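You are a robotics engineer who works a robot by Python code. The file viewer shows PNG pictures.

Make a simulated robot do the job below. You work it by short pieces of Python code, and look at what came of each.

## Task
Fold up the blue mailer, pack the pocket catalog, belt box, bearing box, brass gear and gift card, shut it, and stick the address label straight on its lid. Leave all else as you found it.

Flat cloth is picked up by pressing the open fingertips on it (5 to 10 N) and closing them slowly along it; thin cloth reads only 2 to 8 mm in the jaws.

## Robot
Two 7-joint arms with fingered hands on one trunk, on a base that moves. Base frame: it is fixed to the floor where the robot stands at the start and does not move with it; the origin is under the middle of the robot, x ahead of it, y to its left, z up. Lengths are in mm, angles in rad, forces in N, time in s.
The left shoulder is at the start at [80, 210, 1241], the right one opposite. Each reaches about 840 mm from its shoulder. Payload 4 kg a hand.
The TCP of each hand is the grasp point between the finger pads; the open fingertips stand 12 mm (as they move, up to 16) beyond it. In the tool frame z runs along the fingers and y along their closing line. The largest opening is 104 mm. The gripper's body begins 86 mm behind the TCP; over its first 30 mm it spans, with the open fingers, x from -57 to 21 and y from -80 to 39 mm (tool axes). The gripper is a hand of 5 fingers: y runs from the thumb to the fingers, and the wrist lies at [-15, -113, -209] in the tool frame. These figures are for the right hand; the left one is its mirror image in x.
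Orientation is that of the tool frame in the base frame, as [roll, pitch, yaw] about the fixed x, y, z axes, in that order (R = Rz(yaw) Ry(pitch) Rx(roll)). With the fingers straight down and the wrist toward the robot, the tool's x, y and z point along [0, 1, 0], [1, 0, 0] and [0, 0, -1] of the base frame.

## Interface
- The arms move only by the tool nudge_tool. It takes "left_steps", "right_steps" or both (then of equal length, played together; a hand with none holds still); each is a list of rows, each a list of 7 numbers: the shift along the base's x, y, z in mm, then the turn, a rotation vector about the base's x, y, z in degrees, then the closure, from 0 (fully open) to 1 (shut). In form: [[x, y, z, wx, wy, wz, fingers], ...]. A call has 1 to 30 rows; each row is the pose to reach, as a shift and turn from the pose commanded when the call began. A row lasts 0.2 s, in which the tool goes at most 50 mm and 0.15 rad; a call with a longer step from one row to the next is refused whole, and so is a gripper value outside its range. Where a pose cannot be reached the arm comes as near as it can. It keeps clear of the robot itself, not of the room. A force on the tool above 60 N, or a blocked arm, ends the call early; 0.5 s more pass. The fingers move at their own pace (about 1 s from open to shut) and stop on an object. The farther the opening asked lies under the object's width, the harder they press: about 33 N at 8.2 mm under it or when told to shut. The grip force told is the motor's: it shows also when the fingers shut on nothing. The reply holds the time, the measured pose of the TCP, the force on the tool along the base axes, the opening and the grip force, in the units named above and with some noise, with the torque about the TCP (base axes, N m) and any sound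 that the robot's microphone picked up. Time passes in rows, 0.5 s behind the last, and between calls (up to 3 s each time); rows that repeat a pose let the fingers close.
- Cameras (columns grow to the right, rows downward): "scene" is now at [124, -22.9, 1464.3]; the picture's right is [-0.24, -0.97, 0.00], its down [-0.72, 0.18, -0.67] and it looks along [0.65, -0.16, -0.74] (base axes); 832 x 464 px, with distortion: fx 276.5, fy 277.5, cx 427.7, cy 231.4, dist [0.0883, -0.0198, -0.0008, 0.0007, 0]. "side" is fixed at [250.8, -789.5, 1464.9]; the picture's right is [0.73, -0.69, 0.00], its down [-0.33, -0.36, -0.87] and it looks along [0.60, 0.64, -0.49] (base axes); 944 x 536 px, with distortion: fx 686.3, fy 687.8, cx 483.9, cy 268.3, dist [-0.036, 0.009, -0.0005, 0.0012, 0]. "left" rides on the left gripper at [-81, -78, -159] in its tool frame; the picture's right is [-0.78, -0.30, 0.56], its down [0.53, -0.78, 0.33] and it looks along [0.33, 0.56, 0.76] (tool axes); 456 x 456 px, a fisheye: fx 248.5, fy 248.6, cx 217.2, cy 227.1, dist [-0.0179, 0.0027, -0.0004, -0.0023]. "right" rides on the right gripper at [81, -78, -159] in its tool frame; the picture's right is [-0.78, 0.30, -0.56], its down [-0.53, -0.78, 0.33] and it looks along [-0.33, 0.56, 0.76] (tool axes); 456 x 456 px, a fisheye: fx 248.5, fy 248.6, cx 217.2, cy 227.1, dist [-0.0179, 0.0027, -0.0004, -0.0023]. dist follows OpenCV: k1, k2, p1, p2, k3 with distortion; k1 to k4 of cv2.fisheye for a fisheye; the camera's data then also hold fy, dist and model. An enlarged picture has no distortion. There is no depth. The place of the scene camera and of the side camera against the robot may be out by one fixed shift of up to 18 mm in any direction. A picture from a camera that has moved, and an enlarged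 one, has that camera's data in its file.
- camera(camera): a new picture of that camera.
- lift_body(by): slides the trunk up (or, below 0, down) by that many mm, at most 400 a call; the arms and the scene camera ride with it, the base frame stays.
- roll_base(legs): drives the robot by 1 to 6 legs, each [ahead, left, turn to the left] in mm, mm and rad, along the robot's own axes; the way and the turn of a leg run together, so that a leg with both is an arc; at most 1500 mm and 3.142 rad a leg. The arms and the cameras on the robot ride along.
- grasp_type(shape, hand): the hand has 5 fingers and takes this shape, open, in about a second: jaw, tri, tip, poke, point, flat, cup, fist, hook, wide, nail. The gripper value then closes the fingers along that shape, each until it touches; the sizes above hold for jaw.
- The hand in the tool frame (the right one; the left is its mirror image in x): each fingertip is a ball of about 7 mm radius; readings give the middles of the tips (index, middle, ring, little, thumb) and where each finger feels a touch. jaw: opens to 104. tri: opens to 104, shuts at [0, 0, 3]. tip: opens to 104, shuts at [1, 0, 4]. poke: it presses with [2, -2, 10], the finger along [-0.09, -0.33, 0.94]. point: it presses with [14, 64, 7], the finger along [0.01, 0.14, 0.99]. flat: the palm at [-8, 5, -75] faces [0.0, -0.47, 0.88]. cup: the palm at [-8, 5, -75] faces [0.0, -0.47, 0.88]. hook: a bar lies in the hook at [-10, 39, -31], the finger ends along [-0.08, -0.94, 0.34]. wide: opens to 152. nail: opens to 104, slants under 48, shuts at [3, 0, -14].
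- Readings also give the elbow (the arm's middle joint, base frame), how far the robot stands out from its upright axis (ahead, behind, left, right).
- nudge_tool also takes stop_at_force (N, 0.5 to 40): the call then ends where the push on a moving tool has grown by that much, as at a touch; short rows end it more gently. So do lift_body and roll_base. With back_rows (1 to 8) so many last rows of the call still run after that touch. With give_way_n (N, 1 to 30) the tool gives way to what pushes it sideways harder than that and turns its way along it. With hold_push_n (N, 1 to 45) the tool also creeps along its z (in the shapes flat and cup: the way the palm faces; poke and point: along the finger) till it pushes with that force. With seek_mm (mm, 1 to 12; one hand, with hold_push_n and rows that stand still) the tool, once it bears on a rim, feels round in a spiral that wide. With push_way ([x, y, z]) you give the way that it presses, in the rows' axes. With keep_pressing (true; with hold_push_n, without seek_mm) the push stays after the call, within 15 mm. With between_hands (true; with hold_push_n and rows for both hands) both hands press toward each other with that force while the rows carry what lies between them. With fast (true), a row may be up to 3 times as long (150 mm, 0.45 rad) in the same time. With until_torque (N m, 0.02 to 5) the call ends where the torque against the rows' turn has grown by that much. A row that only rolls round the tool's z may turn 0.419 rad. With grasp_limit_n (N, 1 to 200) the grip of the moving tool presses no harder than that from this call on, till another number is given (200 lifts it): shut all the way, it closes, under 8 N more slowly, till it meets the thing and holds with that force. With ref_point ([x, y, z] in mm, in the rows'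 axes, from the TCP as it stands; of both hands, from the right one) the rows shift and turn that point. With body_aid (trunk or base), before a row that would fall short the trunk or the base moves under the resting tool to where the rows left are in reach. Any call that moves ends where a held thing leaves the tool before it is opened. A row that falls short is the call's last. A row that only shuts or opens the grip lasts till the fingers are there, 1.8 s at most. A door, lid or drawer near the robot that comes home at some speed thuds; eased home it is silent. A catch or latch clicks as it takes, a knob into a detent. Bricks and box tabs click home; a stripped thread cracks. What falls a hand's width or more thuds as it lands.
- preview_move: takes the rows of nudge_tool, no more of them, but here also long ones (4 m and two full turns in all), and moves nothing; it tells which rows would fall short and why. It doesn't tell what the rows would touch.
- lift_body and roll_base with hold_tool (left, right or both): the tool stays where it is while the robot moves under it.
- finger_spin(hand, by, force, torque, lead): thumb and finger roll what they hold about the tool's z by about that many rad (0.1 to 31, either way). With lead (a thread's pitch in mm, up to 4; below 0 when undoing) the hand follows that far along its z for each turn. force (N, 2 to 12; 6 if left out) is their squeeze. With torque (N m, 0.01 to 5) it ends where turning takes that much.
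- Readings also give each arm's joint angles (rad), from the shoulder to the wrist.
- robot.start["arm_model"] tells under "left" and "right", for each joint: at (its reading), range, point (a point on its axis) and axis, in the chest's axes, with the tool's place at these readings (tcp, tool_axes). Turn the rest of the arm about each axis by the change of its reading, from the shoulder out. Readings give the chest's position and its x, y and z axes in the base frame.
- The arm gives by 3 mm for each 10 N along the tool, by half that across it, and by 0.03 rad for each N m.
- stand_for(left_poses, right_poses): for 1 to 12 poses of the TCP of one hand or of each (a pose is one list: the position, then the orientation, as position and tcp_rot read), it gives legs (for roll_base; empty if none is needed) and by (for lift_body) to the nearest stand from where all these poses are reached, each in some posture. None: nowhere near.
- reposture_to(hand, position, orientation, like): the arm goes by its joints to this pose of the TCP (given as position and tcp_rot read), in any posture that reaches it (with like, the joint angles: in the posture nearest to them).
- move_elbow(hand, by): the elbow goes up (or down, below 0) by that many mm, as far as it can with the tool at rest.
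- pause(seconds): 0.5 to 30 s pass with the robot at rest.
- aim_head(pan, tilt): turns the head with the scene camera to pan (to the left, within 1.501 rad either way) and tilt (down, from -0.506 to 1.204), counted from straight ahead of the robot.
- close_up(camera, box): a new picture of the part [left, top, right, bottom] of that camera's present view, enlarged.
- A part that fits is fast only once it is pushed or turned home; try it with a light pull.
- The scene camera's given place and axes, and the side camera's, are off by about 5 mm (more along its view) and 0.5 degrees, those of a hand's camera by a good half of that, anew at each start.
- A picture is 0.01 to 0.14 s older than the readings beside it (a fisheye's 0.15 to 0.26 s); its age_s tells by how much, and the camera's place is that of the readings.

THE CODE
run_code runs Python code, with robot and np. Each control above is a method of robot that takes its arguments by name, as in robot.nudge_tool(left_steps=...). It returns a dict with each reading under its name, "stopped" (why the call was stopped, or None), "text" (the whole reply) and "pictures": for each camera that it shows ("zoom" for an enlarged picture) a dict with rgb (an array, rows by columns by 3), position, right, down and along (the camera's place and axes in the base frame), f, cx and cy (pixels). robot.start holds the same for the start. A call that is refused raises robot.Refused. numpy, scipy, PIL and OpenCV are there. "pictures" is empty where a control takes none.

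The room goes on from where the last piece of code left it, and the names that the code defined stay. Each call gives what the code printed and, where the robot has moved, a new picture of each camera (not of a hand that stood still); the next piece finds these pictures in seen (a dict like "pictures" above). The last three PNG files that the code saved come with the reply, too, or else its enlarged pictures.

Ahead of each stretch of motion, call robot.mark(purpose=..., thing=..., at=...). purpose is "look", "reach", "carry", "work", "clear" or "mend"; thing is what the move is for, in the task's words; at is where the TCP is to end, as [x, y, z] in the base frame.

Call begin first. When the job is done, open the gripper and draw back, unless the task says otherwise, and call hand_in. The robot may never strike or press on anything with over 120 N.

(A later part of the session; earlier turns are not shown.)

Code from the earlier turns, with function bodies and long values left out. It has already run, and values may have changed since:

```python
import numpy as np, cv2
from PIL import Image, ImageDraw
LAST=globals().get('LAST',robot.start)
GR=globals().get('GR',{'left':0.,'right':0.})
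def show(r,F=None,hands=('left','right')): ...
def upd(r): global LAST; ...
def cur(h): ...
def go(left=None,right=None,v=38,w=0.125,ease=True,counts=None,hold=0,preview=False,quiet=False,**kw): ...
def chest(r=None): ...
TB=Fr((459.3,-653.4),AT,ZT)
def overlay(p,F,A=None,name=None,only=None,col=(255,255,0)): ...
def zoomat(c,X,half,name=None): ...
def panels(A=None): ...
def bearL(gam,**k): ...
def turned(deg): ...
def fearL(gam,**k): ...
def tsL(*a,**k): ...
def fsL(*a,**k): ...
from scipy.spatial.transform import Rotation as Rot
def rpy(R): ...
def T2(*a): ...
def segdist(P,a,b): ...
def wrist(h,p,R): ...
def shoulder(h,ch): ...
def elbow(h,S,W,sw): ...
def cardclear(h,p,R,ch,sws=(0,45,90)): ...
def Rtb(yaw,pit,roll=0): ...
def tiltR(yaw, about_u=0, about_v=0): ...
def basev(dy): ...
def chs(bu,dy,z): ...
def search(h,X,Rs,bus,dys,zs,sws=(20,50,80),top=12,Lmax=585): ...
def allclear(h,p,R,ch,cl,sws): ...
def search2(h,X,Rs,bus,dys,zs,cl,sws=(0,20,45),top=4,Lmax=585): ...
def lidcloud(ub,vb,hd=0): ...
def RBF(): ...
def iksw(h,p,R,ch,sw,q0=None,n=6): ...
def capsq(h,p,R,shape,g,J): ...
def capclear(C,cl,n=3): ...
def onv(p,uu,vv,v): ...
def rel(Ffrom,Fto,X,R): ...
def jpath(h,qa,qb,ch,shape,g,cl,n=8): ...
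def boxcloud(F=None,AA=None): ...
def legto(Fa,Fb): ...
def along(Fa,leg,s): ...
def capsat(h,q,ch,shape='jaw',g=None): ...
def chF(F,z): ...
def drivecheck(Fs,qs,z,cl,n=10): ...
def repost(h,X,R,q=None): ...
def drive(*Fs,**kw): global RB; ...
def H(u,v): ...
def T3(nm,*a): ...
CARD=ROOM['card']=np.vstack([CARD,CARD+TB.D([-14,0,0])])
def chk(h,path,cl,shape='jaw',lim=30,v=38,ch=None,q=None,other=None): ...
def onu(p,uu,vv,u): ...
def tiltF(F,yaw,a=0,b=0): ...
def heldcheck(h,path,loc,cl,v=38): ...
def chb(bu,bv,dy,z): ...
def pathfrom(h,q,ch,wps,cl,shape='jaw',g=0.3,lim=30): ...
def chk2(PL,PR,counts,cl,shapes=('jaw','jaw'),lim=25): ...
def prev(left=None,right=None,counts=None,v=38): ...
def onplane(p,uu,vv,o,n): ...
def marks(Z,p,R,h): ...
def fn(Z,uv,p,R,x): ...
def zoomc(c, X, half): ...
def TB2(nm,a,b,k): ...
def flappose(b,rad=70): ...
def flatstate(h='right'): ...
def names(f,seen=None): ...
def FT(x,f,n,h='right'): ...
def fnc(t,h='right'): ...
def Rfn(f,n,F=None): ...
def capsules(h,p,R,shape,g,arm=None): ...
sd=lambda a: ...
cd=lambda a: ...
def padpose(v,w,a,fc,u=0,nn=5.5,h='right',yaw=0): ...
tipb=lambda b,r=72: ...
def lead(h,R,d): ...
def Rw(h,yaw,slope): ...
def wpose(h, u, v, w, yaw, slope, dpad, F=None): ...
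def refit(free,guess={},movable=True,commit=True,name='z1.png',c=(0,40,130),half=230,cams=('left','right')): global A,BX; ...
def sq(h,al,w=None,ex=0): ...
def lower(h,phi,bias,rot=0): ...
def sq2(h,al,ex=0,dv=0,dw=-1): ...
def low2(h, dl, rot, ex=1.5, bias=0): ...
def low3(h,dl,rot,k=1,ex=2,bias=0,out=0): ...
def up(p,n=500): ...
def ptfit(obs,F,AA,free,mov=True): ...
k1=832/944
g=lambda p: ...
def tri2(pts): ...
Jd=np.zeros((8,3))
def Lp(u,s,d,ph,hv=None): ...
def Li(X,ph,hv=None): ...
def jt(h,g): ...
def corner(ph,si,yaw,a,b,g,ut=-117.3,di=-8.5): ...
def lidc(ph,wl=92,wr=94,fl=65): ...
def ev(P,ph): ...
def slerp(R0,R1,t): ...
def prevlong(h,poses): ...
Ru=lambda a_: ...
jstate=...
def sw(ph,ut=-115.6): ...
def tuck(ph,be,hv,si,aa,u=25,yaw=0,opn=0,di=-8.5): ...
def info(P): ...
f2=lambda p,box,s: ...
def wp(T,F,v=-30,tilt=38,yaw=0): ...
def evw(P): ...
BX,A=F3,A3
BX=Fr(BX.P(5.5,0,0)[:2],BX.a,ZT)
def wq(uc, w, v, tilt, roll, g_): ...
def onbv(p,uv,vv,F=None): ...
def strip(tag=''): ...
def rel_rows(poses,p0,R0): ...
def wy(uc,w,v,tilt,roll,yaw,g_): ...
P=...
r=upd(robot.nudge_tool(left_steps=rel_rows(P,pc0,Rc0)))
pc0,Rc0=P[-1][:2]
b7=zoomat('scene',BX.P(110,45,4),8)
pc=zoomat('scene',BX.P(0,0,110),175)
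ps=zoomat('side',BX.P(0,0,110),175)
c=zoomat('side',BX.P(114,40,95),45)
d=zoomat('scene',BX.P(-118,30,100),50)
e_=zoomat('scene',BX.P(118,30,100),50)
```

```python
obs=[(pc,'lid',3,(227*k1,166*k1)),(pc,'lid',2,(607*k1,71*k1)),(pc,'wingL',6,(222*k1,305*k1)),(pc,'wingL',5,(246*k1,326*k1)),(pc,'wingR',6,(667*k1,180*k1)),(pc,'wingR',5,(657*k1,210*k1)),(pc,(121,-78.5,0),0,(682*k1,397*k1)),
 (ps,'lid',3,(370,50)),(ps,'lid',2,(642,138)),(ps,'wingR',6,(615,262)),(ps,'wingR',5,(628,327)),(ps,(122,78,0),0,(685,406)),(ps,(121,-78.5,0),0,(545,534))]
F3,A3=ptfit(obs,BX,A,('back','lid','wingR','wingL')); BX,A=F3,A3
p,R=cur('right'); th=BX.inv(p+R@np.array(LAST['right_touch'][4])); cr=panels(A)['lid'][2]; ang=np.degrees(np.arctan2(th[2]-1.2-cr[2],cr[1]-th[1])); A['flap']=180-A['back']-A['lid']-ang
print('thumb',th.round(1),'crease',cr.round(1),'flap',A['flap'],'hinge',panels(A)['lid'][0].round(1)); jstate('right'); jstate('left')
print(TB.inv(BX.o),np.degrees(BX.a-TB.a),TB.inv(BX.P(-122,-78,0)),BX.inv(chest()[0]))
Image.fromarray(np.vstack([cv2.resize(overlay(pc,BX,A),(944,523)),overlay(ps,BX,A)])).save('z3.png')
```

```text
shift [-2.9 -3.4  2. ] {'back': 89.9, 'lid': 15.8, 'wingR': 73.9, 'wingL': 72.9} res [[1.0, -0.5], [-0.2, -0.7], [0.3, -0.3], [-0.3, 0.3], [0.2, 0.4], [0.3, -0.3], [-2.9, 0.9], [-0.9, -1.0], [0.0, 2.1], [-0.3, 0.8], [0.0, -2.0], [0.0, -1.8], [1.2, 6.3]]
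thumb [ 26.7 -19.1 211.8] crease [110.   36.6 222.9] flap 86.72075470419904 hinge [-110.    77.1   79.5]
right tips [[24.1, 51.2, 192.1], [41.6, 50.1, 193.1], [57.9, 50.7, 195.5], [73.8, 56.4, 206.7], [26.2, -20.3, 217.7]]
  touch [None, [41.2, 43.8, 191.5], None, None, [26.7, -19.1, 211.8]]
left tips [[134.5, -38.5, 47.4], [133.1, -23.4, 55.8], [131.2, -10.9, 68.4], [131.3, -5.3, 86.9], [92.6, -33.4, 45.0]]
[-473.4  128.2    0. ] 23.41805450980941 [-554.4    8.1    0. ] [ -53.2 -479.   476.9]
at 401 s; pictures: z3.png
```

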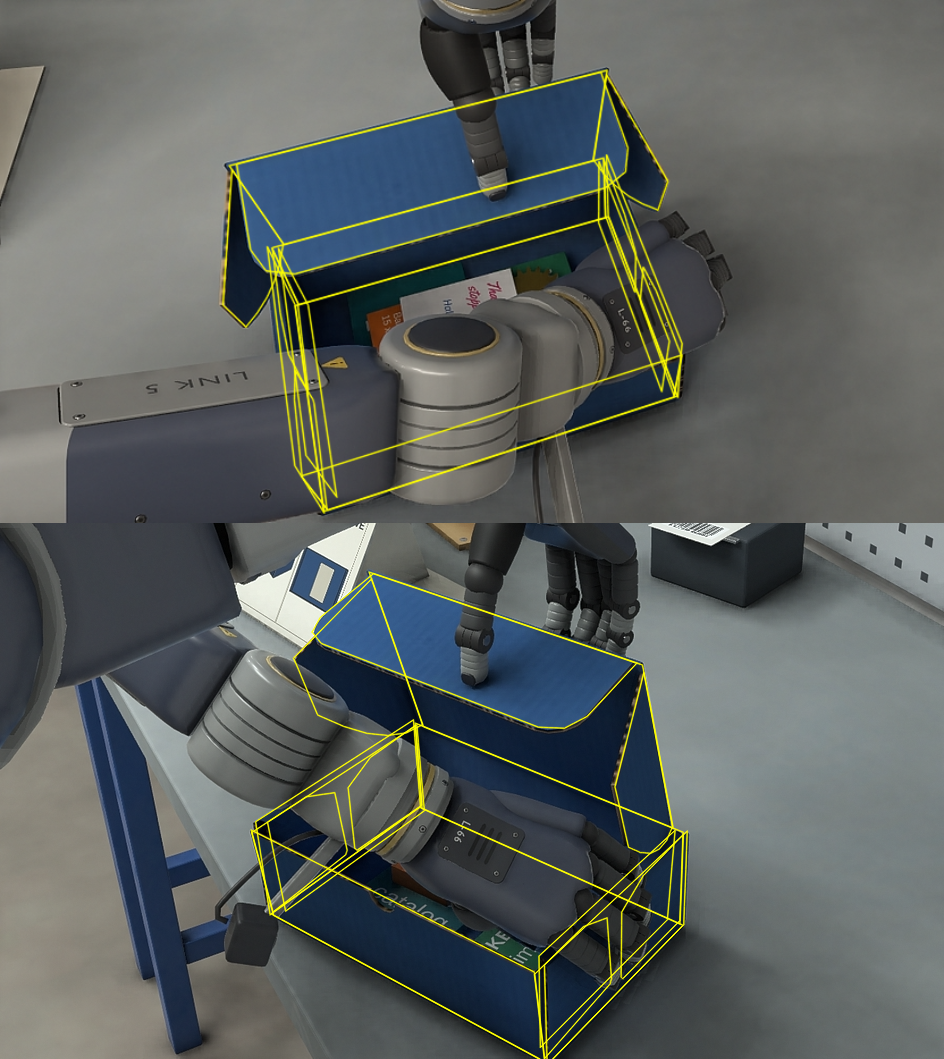

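```python
HV=77.
def thumbpt(ph,be,aa,u,hv=77.):
    Cr=Lp(0,149,0,ph,hv)[1:]; an=ph-be; return np.r_[u,Cr+aa*np.array([-cd(an),sd(an)])+7.3*np.array([sd(an),cd(an)])]
def hy(T,I,tw=0,h='right'):
    d=BX.D(np.array(I,float)-np.array(T,float)); L=np.linalg.norm(d); sp=np.sqrt(L*L-36-0.8); g_=float(np.clip(1-(sp-14.7)/104,0,1))
    ti,tt_=jt(h,g_); e=(ti-tt_)/np.linalg.norm(ti-tt_)
    def fr(a,zz): zz=zz-a*(a@zz); zz=zz/np.linalg.norm(zz); return np.column_stack([np.cross(a,zz),a,zz])
    R=Rot.from_rotvec(np.radians(tw)*d/L).as_matrix()@fr(d/L,np.array([0,0,-1.]))@fr(e,np.array([0,0,1.])).T
    return BX.P(T)-R@tt_,R,g_
def arc(T,az,rho,dz): return np.array(T)+[rho*sd(az),rho*cd(az),dz]
Ta,Tb,Tc=thumbpt(75,85,55,36),thumbpt(76,83,53,48),thumbpt(76,83,52,52)
PR=[hy(Ta,arc(Ta,2,96,-26)),hy(Tb,arc(Tb,28,107,-32)),hy(Tc,arc(Tc,55,106,-42)),hy(Tc,Lp(146,104,46,76))]
def hyl(ph,be,ui=117.3): return hy(thumbpt(ph,be,52,54),Lp(ui,np.interp(ph,[50,76],[98,104]),47,ph))
def pusher(ph,ui=-117.3,g_=0.5):
    R=Ru(np.interp(ph,[50,76],[36,28]))@Rot.from_rotvec(np.radians(-42)*BX.D([0,1,0])).as_matrix()@BX.R(-102,0,0)
    return BX.P(Lp(ui,92,52,ph))-R@jt('left',g_)[0],R,g_
def clr(h,P,cl,skip=()):
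    p,R,g_=P; C=[c for c in capsq(h,p,R,'jaw',g_,Jd) if c[0] not in ('upperarm','forearm','wrist','elbow')+tuple(skip)]; return round(g_,2),capclear(C,cl,3),BX.inv(wrist(h,p,R)).round().tolist()
c76=lidc(76,73,74,83)
for P in PR: print('R',clr('right',P,c76,('thumbtip',)))
for ph,be in ((76,83),(65,87),(52,90)):
    cl=lidc(ph,92,92,be); print(ph,clr('right',hyl(ph,be),cl,('thumbtip','indextip')),clr('left',pusher(ph),cl,('indextip',)))
pL,RL=cur('left'); Q=pusher(76,-152)
PL=[(pL-RL[:,2]*55+BX.D([-3,0,0]),RL,0.62),(BX.P(60,-135,140),slerp(RL,Q[1],0.15),0.5),(BX.P(-130,-150,140),slerp(RL,Q[1],0.6),0.5),(Q[0]+BX.D([-30,-55,0]),Q[1],0.5),Q]
print(chk('left',PL,np.vstack([boxcloud(BX,A),CARD]),lim=12))
PRf=[(*cur('right'),GR['right'])]+PR; cn=[3,3,5,3,3]
print(chk2(PL,PRf,cn,CARD)); print(prev(PL,PRf,counts=cn)[:300])
print(prevlong('right',PR+[hyl(76,83),hyl(65,87),hyl(52,90)])[:200]); print(prevlong('left',PL+[pusher(76),pusher(52)])[:200])
```

```text
R (0.19, [(8, 'thumb'), (21, 'middletip'), (21, 'ringtip')], [47.0, -26.0, 442.0])
R (0.07, [(11, 'thumb'), (16, 'middletip'), (17, 'ringtip')], [60.0, -15.0, 444.0])
R (0.05, [(10, 'thumb'), (20, 'indextip'), (24, 'middletip')], [78.0, -8.0, 442.0])
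R (0.08, [(9, 'thumb'), (12, 'middletip'), (15, 'indextip')], [108.0, -13.0, 437.0])
76 (0.31, [(5, 'middletip'), (9, 'thumb'), (12, 'index')], [135.0, 1.0, 433.0]) (0.5, [(-2, 'middletip'), (-2, 'ringtip'), (0, 'ring')], [-362.0, 19.0, 238.0])
65 (0.32, [(8, 'middletip'), (8, 'thumb'), (11, 'index')], [117.0, -20.0, 415.0]) (0.5, [(-2, 'middletip'), (-2, 'ringtip'), (0, 'ring')], [-362.0, 1.0, 223.0])
52 (0.32, [(5, 'thumb'), (10, 'index'), (10, 'middletip')], [94.0, -47.0, 390.0]) (0.5, [(-3, 'ringtip'), (-2, 'middletip'), (0, 'ring')], [-362.0, -17.0, 203.0])
[-355.  131.   66.] [(2, 'ringtip'), (4, 'middletip')] 0 0 None
[-353.  111.   97.] [(10, 'indextip'), (16, 'middletip')] 0 0 None
rows 16 worst (2, 'ringtip') end q [1.07, 1.0, -1.64, 1.11, -0.67, 1.31, 0.68] elbow [-809. -301.  316.]
(True, 2)
rows 20 between (48, 'palm', 'thumbtip') {'left': (219, 'wrist'), 'right': (396, 'index')} {'left': ([1.07, 0.98, -1.61, 1.11, -0.71, 1.32, 0.69], [-806.0, -301.0, 311.0]), 'right': ([0.51, 1.62, -1.76, 1.5, 1.56, -1.49, 2.31], [-81.0, 97.0, 495.0])}
(48, 219)
every row is in reach
left fingertips at the last pose, as now bent (base frame): [[658.0, -58.0, 1001.0], [672.0, -58.0, 1011.0], [684.0, -55.0, 1023.0], [689.0, -50.0, 1041.0], [677.0, -23.0, 985.0]]
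right fingertips at the last pose, as now bent (base frame): [[712.0, -342.0, 1027.0], [696.0, -34
every row is in reach
right fingertips at the last pose, as now bent (base frame): [[681.0, -330.0, 980.0], [668.0, -341.0, 980.0], [658.0, -354.0, 984.0], [651.0, -370.0, 994.0], [636.0, -284.0, 1017
every row is in reach
left fingertips at the last pose, as now bent (base frame): [[642.0, -97.0, 965.0], [654.0, -97.0, 977.0], [664.0, -95.0, 991.0], [667.0, -90.0, 1009.0], [662.0, -61.0, 953.0]]
at 401 s; pictures: scene, side
```

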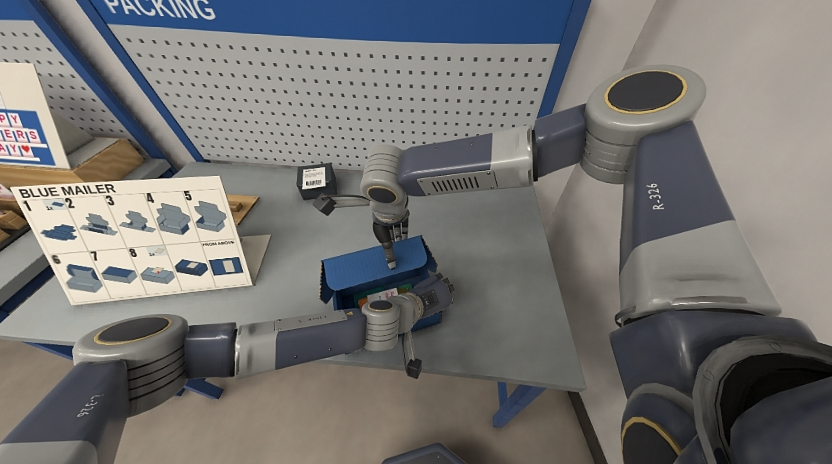

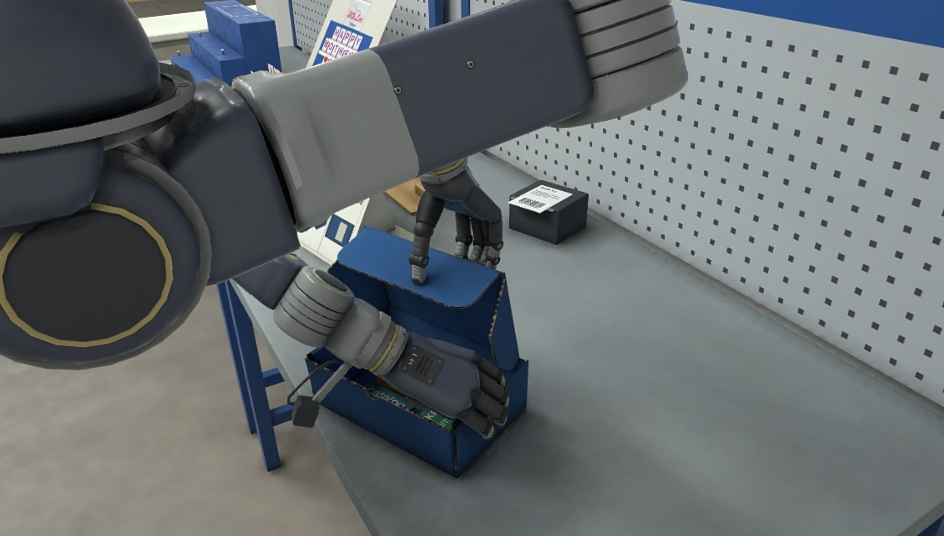

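```python
def pusher(ph,ui=-117.3,g_=0.5):
    R=Ru(np.interp(ph,[50,76],[36,28]))@Rot.from_rotvec(np.radians(-42)*BX.D([0,1,0])).as_matrix()@BX.R(-74,0,0)
    return BX.P(Lp(ui,92,52,ph))-R@jt('left',g_)[0],R,g_
for ph in (76,52): print(clr('left',pusher(ph),lidc(ph,92,92,86),('indextip',)))
Q=pusher(76,-150); print(clr('left',Q,c76))
PL=[(pL-RL[:,2]*55+BX.D([2,0,0]),RL,0.62),(BX.P(60,-135,140),slerp(RL,Q[1],0.15),0.5),(BX.P(-130,-150,140),slerp(RL,Q[1],0.6),0.5),(Q[0]+BX.D([-30,-55,0]),Q[1],0.5),Q]
o=chk('left',PL,np.vstack([boxcloud(BX,A),CARD]),lim=8); t=prev(PL,PRf,counts=cn); print(t[:30])
if 'every row' in t and o[1]>3:
    robot.mark(purpose='reach',thing='both wings of the lid',at=[float(x) for x in Q[0]])
    r=go(left=PL,right=PRf,counts=cn,quiet=True); show(r,BX); jstate('left'); jstate('right')
    pc=zoomat('scene',BX.P(0,0,110),175); ps=zoomat('side',BX.P(0,0,110),175); Ag={**A,'lid':14,'flap':83}
    Image.fromarray(np.vstack([cv2.resize(overlay(pc,BX,Ag),(944,523)),overlay(ps,BX,Ag)])).save('z3.png')
```

```text
(0.5, [(4, 'index'), (4, 'middletip'), (7, 'middle')], [-368.0, -42.0, 200.0])
(0.5, [(4, 'index'), (4, 'middletip'), (7, 'middle')], [-368.0, -72.0, 157.0])
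(0.5, [(16, 'indextip'), (18, 'index'), (23, 'middletip')], [-401.0, -42.0, 200.0])
[-353.  131.   66.] [(4, 'ringtip'), (5, 'middletip')] 0 0 None
rows 16 worst (4, 'ringtip') end q [1.29, 0.89, -1.76, 1.25, -0.57, 1.09, 0.94] elbow [-790. -354.  290.]
every row is in reach
left fin
t 405.9 stopped: None
  left tcp [-176.2   10.9  137.7] F [ 1.5 -0.3 -0.3] T [-0.02, 0.0, 0.0] gap 50.8 grip 0.0 q [1.21, 1.1, -2.03, 1.26, -0.13, 1.0, 0.7]
  right tcp [ 99.2  -4.5 199.3] F [-0.2 -0.7  2.7] T [-0.01, 0.09, 0.07] gap 96.6 grip 0.0 q [0.49, 1.72, -1.88, 1.5, 1.67, -1.38, 2.31]
   | right_touch: [-, -, -, -, [0.5, -53.7, 8.0]]
   | left joints allow a turn about the tool's z of: [3.665, -2.618]
   | right joints allow a turn about the tool's z of: [1.396, -1.396]
left tips [[-148.7, 5.2, 156.7], [-152.0, 21.2, 161.4], [-157.6, 35.3, 167.9], [-167.4, 42.9, 182.7], [-198.5, 14.2, 111.9]]
right tips [[140.7, 6.4, 169.5], [146.3, -9.8, 168.8], [151.6, -26.3, 171.8], [161.7, -39.7, 188.8], [49.6, -11.1, 226.0]]
  touch [None, None, None, None, [49.1, -10.9, 219.2]]
at 406 s; pictures: scene, right, left, side, z3.png
```

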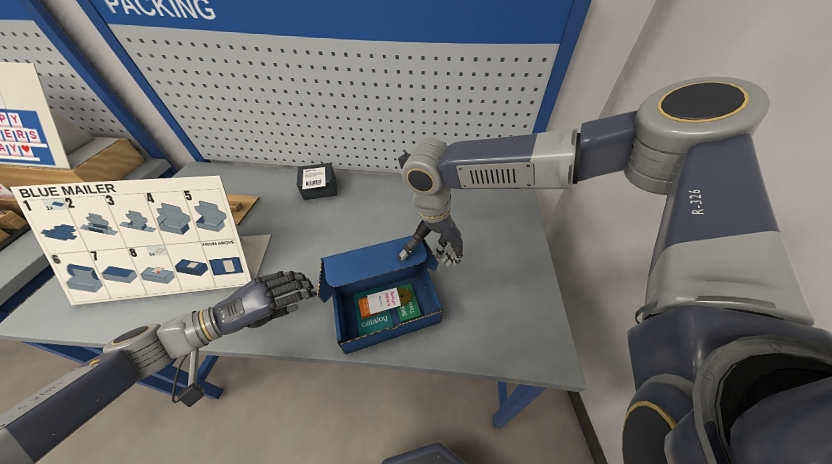

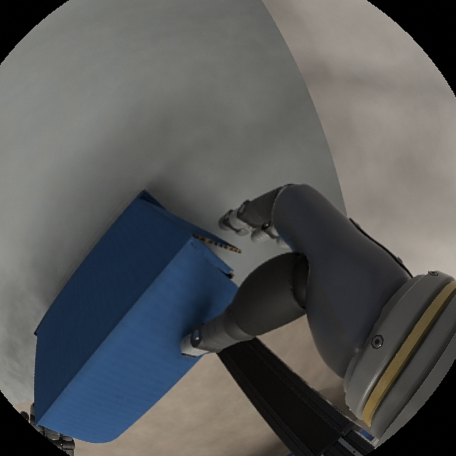

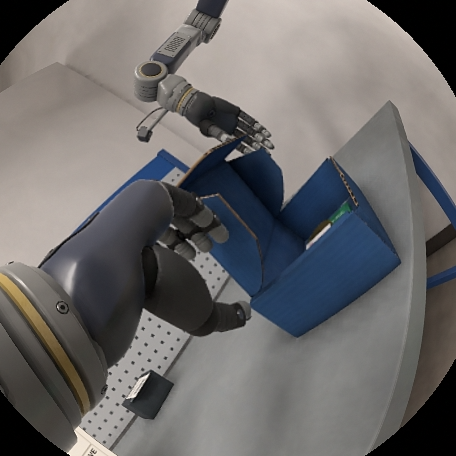

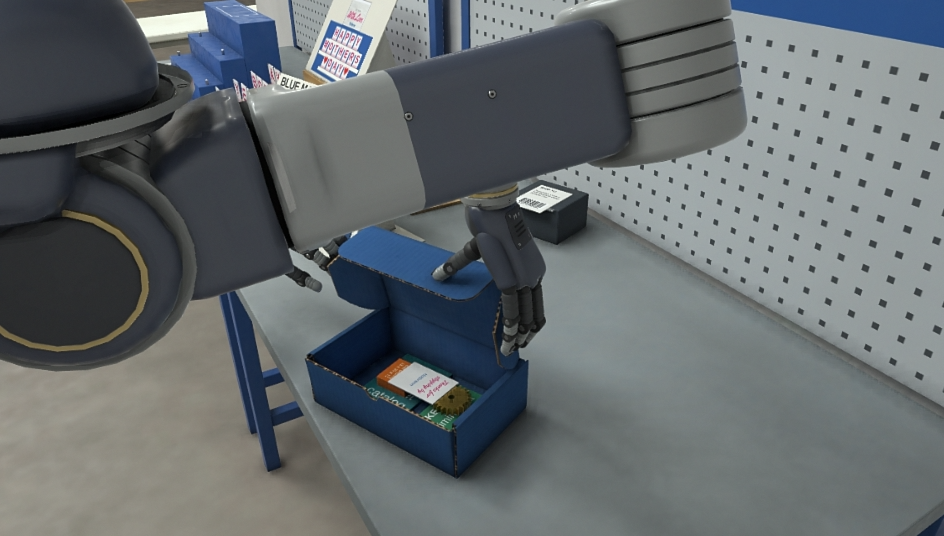

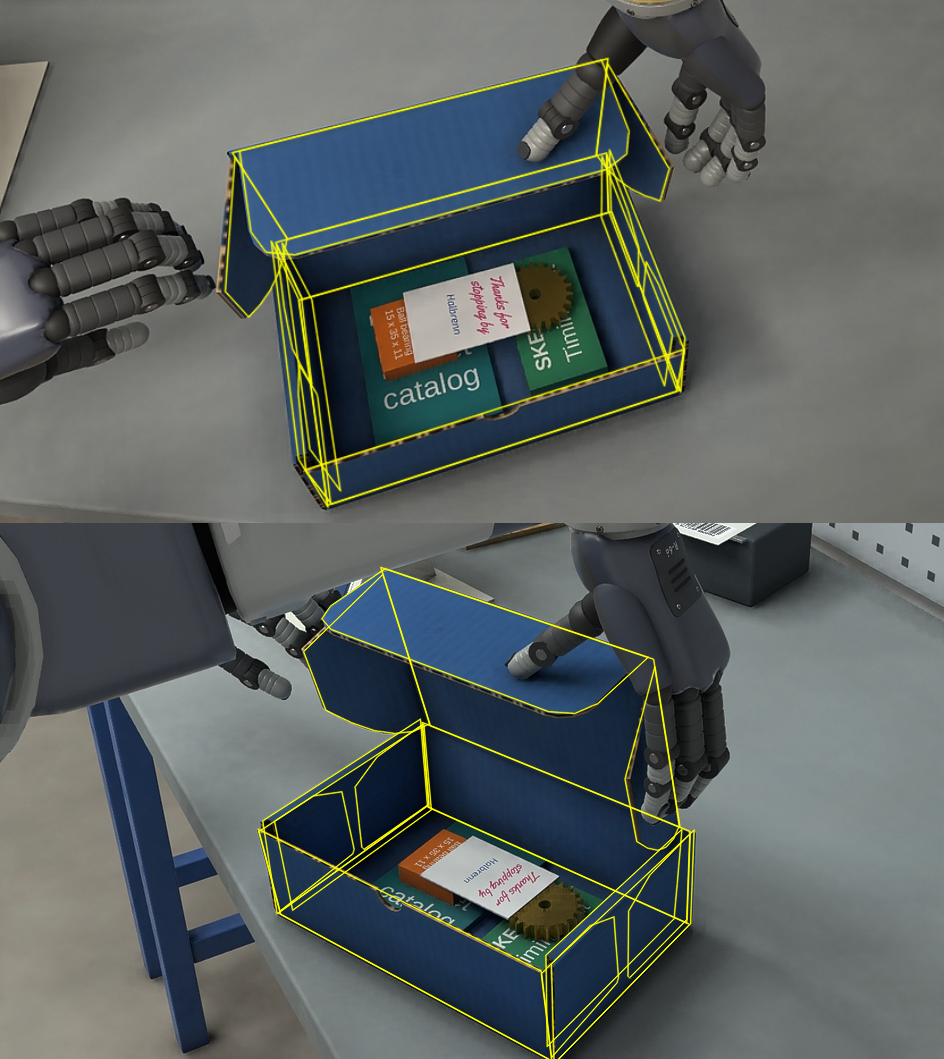

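```python
PR=[hyl(76,83,131),hyl(76,83,118.5)]; PL=[pusher(76,-131),pusher(76,-117)]
robot.mark(purpose='work',thing='both wings of the lid',at=[float(x) for x in PR[-1][0]])
r=go(left=PL,right=PR,counts=[2,3],quiet=True,grasp_limit_n=12); show(r,BX); jstate('left'); jstate('right')
pc=zoomat('scene',BX.P(0,0,110),175); ps=zoomat('side',BX.P(0,0,110),175); Ag={**A,'lid':14,'flap':83,'wingL':92,'wingR':92}
Image.fromarray(np.vstack([cv2.resize(overlay(pc,BX,Ag),(944,523)),overlay(ps,BX,Ag)])).save('z3.png')
```

```text
t 407.6 stopped: None
  left tcp [-144.6   10.8  137.4] F [-1.5  0.6  0.6] T [0.01, -0.01, -0.03] gap 51.9 grip 0.0 q [1.17, 1.08, -2.02, 1.31, -0.14, 0.91, 0.7]
  right tcp [ 90.8  -5.3 199.3] F [0.8 0.1 1.8] T [-0.02, 0.05, -0.03] gap 91.2 grip 5.1 q [0.55, 1.67, -1.83, 1.46, 1.76, -1.34, 2.13]
   | left_touch: [[-9.9, 34.1, 12.1], -, -, -, -]
   | right_touch: [[6.1, 42.8, 10.0], -, -, -, [1.6, -43.2, 8.5]]
   | left joints allow a turn about the tool's z of: [3.665, -2.793]
   | right joints allow a turn about the tool's z of: [1.571, -3.84]
left tips [[-117.2, 5.0, 156.4], [-120.5, 21.0, 161.2], [-126.0, 35.1, 167.6], [-135.9, 42.7, 182.4], [-166.9, 14.1, 111.6]]
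  touch [[-110.1, 3.7, 150.3], None, None, None, None]
right tips [[122.4, 5.6, 164.5], [129.6, -10.0, 164.3], [134.0, -25.8, 169.7], [146.7, -36.4, 182.4], [52.3, -12.1, 225.7]]
  touch [[116.1, 5.0, 164.3], None, None, None, [52.3, -11.2, 219.9]]
at 408 s; pictures: scene, right, left, side, z3.png
```

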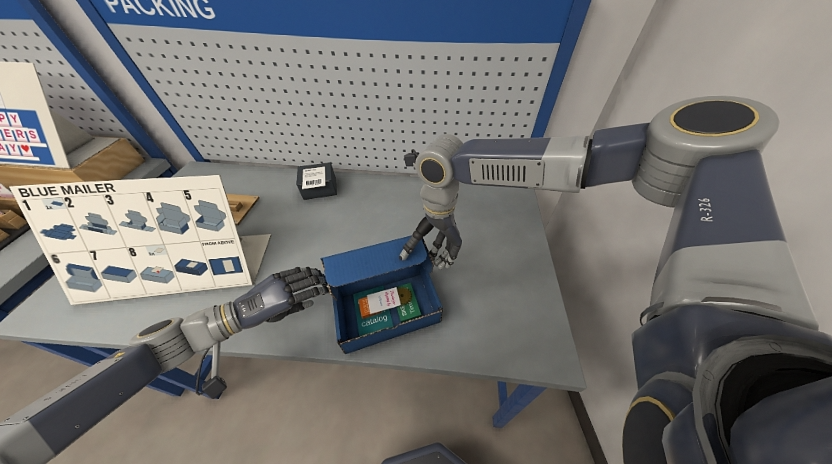

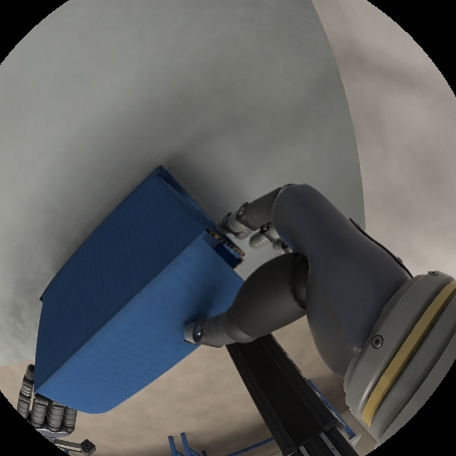

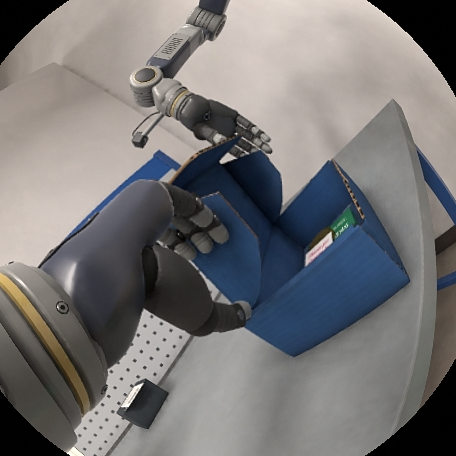

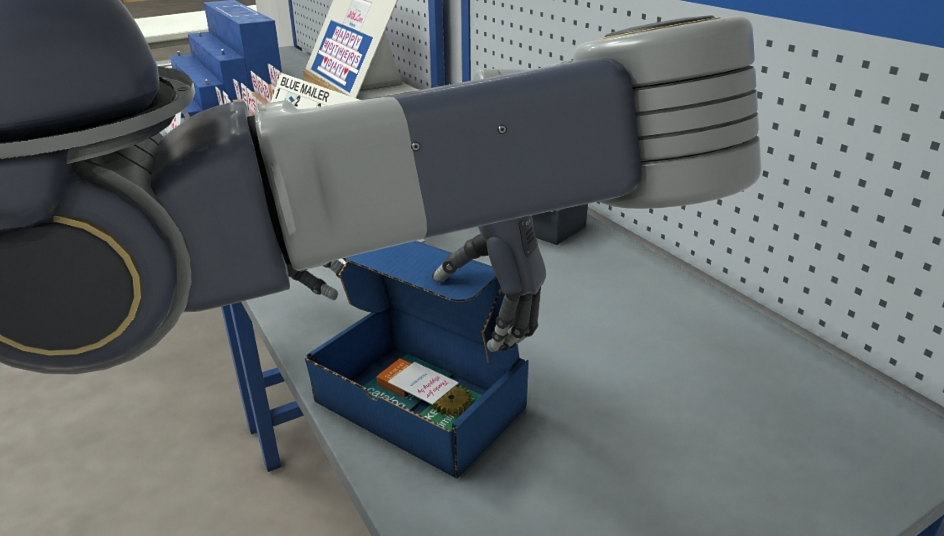

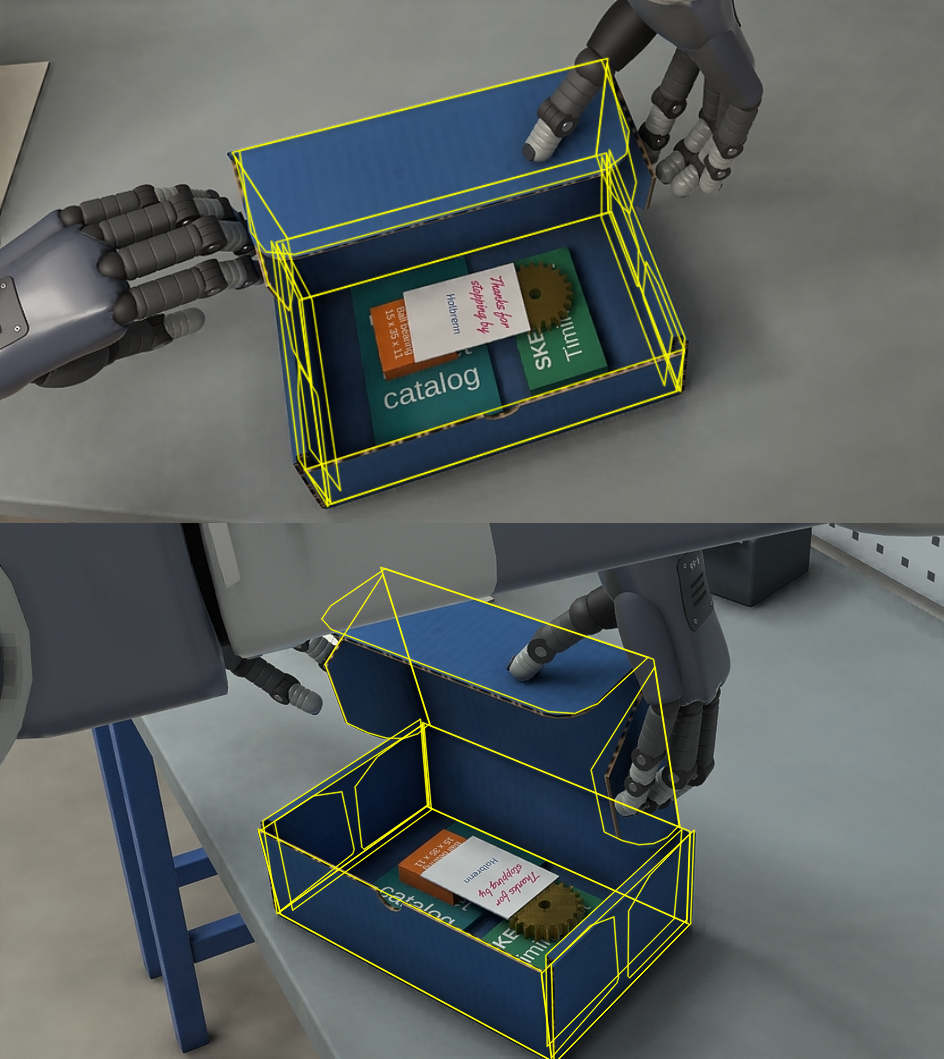

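```python
def sh(P,d): return P[0]+BX.D(d),P[1],P[2]
KS=[(76,83),(75,83.5),(72,85),(68,86),(64,87),(60,88),(56,89),(53,90),(51,90)]
PR=[sh(hyl(ph,be,118),[-3 if i==0 else -5,0,0]) for i,(ph,be) in enumerate(KS)]; PL=[pusher(ph,-117) for ph,be in KS]
t=prev(PL,PR,counts=[1]*len(KS)); print(t[:30])
if 'every row' in t:
    robot.mark(purpose='work',thing='lid of the blue mailer',at=[float(x) for x in PR[-1][0]])
    r=go(left=PL,right=PR,counts=[1]*len(KS),ease=False,quiet=True); show(r,BX); jstate('left'); jstate('right')
    pc=zoomat('scene',BX.P(0,0,90),175); ps=zoomat('side',BX.P(0,0,90),175); Ag={**A,'lid':39,'flap':90,'wingL':92,'wingR':92}
    Image.fromarray(np.vstack([cv2.resize(overlay(pc,BX,Ag),(944,523)),overlay(ps,BX,Ag)])).save('z3.png')
```

```text
every row is in reach
left fin
t 410.8 stopped: None
  left tcp [-143.4  -12.2   99.2] F [-0.9  0.3  1.1] T [0.01, -0.07, -0.03] gap 52.4 grip 0.1 q [1.25, 0.95, -2.06, 1.28, -0.2, 0.96, 0.5]
  right tcp [ 84.  -42.9 149.5] F [ 0.4 -1.5  2.3] T [-0.02, 0.01, 0.01] gap 66.2 grip 0.9 q [0.46, 1.66, -1.97, 1.61, 1.53, -1.28, 2.14]
   | left_touch: [[-9.3, 35.0, 12.1], [9.9, 51.7, -2.1], -, -, -]
   | right_touch: [[8.9, 37.8, 5.2], -, -, -, [3.0, -37.5, 4.8]]
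   | left joints allow a turn about the tool's z of: [3.316, -1.396]
   | right joints allow a turn about the tool's z of: [1.745, -1.222]
left tips [[-116.1, -20.4, 117.4], [-119.3, -5.2, 124.1], [-124.9, 8.0, 132.3], [-134.8, 13.7, 147.9], [-165.6, -5.6, 74.0]]
  touch [[-108.4, -20.5, 112.1], [-110.0, -12.0, 139.9], None, None, None]
right tips [[112.8, -22.1, 125.7], [119.6, -36.3, 127.3], [125.9, -51.0, 133.1], [135.4, -62.7, 143.3], [50.7, -60.8, 167.4]]
  touch [[107.3, -21.1, 126.8], None, None, None, [51.3, -56.7, 162.8]]
at 411 s; pictures: scene, right, left, side, z3.png
```

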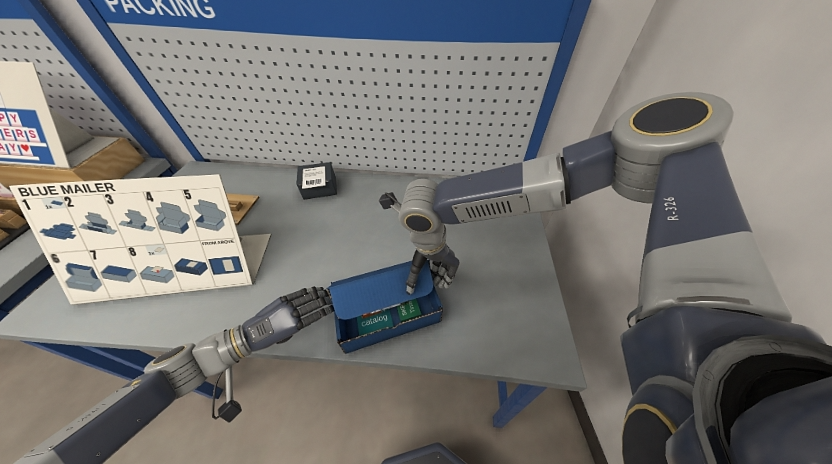

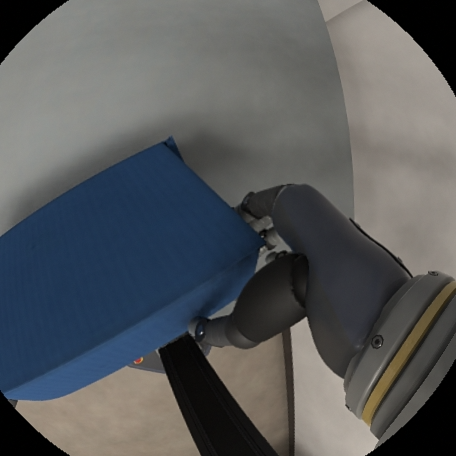

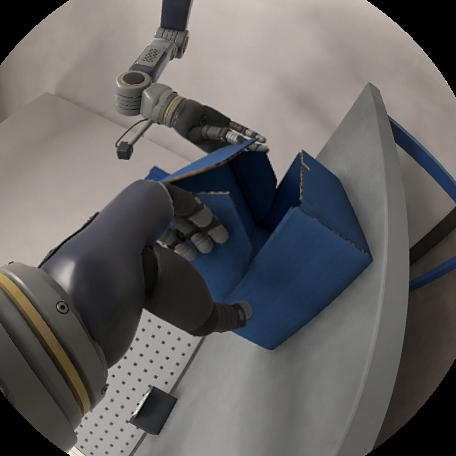

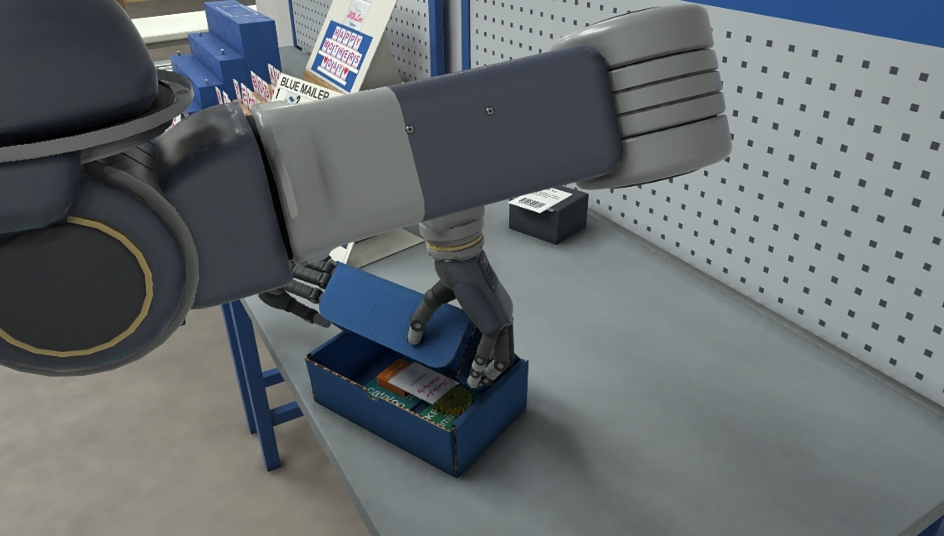

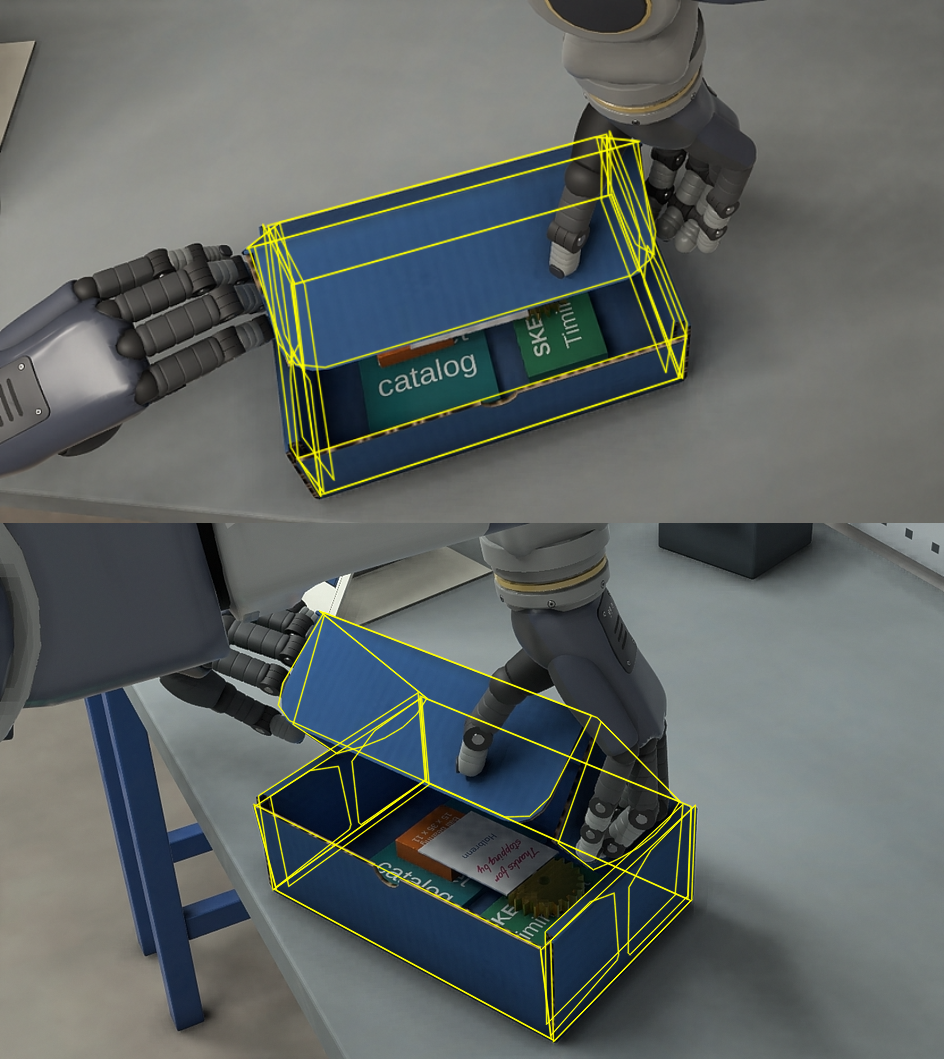

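```python
T1,T2_,T3_=thumbpt(51,91,50,50),thumbpt(51,91,49,40),thumbpt(50,91,48,28)
def tuck(ph,be,hv,si,aa,u=25,di=-8.0):
    return hy(thumbpt(ph,be,aa,u,hv),Lp(u-4,si,di,ph,hv))
PR=[hy(T1,(134,-12,137)),hy(T1,(126,14,168)),hy(T2_,(85,30,180)),hy(T3_,(42,24,179)),tuck(48,91,77,113,48)]
c51=lidc(51,90,90,91)
for P in PR: print(clr('right',P,c51,('thumbtip',)))
pL,RL=cur('left'); LW=(BX.P(-250,-30,215),tiltF(BX,-15,45,-5),0.6)
PL=[(pL+BX.D([-18,0,4]),RL,0.5),(pL+BX.D([-45,-3,28]),slerp(RL,LW[1],0.15),0.5),(pL+BX.D([-75,-8,65]),slerp(RL,LW[1],0.45),0.55),(LW[0]+BX.D([6,0,-15]),slerp(RL,LW[1],0.8),0.6),LW]
cn=[2,3,4,4,3]
print(chk2(PL,PR,cn,CARD)); t=prev(PL,PR,counts=cn); print(t[:300])
if 'every row' in t:
    robot.mark(purpose='work',thing='lid and tuck flap of the blue mailer',at=[float(x) for x in PR[-1][0]])
    r=go(left=PL,right=PR,counts=cn,quiet=True); show(r,BX); jstate('right')
    pc=zoomat('scene',BX.P(0,0,90),175); ps=zoomat('side',BX.P(0,0,90),175); Ag={**A,'lid':42,'flap':91,'wingL':89,'wingR':89}
    Image.fromarray(np.vstack([cv2.resize(overlay(pc,BX,Ag),(944,523)),overlay(ps,BX,Ag)])).save('z3.png')
```

```text
(0.17, [(6, 'thumb'), (17, 'indextip'), (20, 'palm')], [60.0, -67.0, 389.0])
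(0.12, [(8, 'thumb'), (10, 'indextip'), (16, 'index')], [14.0, -110.0, 380.0])
(0.18, [(8, 'ringtip'), (10, 'thumb'), (12, 'middletip')], [11.0, -142.0, 372.0])
(0.32, [(9, 'ringtip'), (10, 'middletip'), (10, 'thumb')], [21.0, -160.0, 367.0])
(0.47, [(-6, 'middletip'), (-5, 'indextip'), (-4, 'ringtip')], [39.0, -161.0, 366.0])
rows 18 between (128, 'camera', 'camera') {'left': (254, 'flange'), 'right': (420, 'index')} {'left': ([1.56, 1.29, -2.48, 2.2, 2.11, 0.93, -1.19], [-832.0, -429.0, 405.0]), 'right': ([0.5, 1.27, -1.8, 1.94, 0.46, -1.39, 1.54], [-87.0, 84.0, 389.0])}
(128, 254)
every row is in reach
left fingertips at the last pose, as now bent (base frame): [[626.0, 15.0, 1086.0], [626.0, 32.0, 1088.0], [623.0, 49.0, 1091.0], [616.0, 61.0, 1104.0], [578.0, 25.0, 1040.0]]
right fingertips at the last pose, as now bent (base frame): [[700.0, -234.0, 1019.0], [701.0, -250.0,
t 414.9 stopped: None
  left tcp [-249.5  -30.1  215.1] F [ 0.9 -0.2  0.6] T [0.04, -0.02, 0.01] gap 42.3 grip 0.1 q [1.74, 1.15, -2.46, 2.2, 2.07, 0.75, -1.33]
  right tcp [ 25.  -28.1 168.4] F [1.  0.7 1.6] T [0.04, 0.02, -0.04] gap 64.8 grip 4.9 q [0.23, 1.81, -2.23, 1.94, 0.69, -1.07, 2.09]
   | right_touch: [[4.6, 34.5, 6.6], [-11.2, 34.7, 6.7], -, -, [-1.8, -34.5, 8.8]]
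   | left joints allow a turn about the tool's z of: [1.047, -2.618]
   | right joints allow a turn about the tool's z of: [1.745, -0.698]
right tips [[21.1, 10.4, 168.1], [36.7, 10.9, 168.1], [52.7, 14.6, 172.1], [68.7, 6.6, 183.9], [25.2, -66.1, 160.6]]
  touch [[21.3, 7.0, 165.2], [37.1, 6.7, 165.1], None, None, [25.8, -61.6, 156.2]]
at 415 s; pictures: scene, right, left, side, z3.png
```

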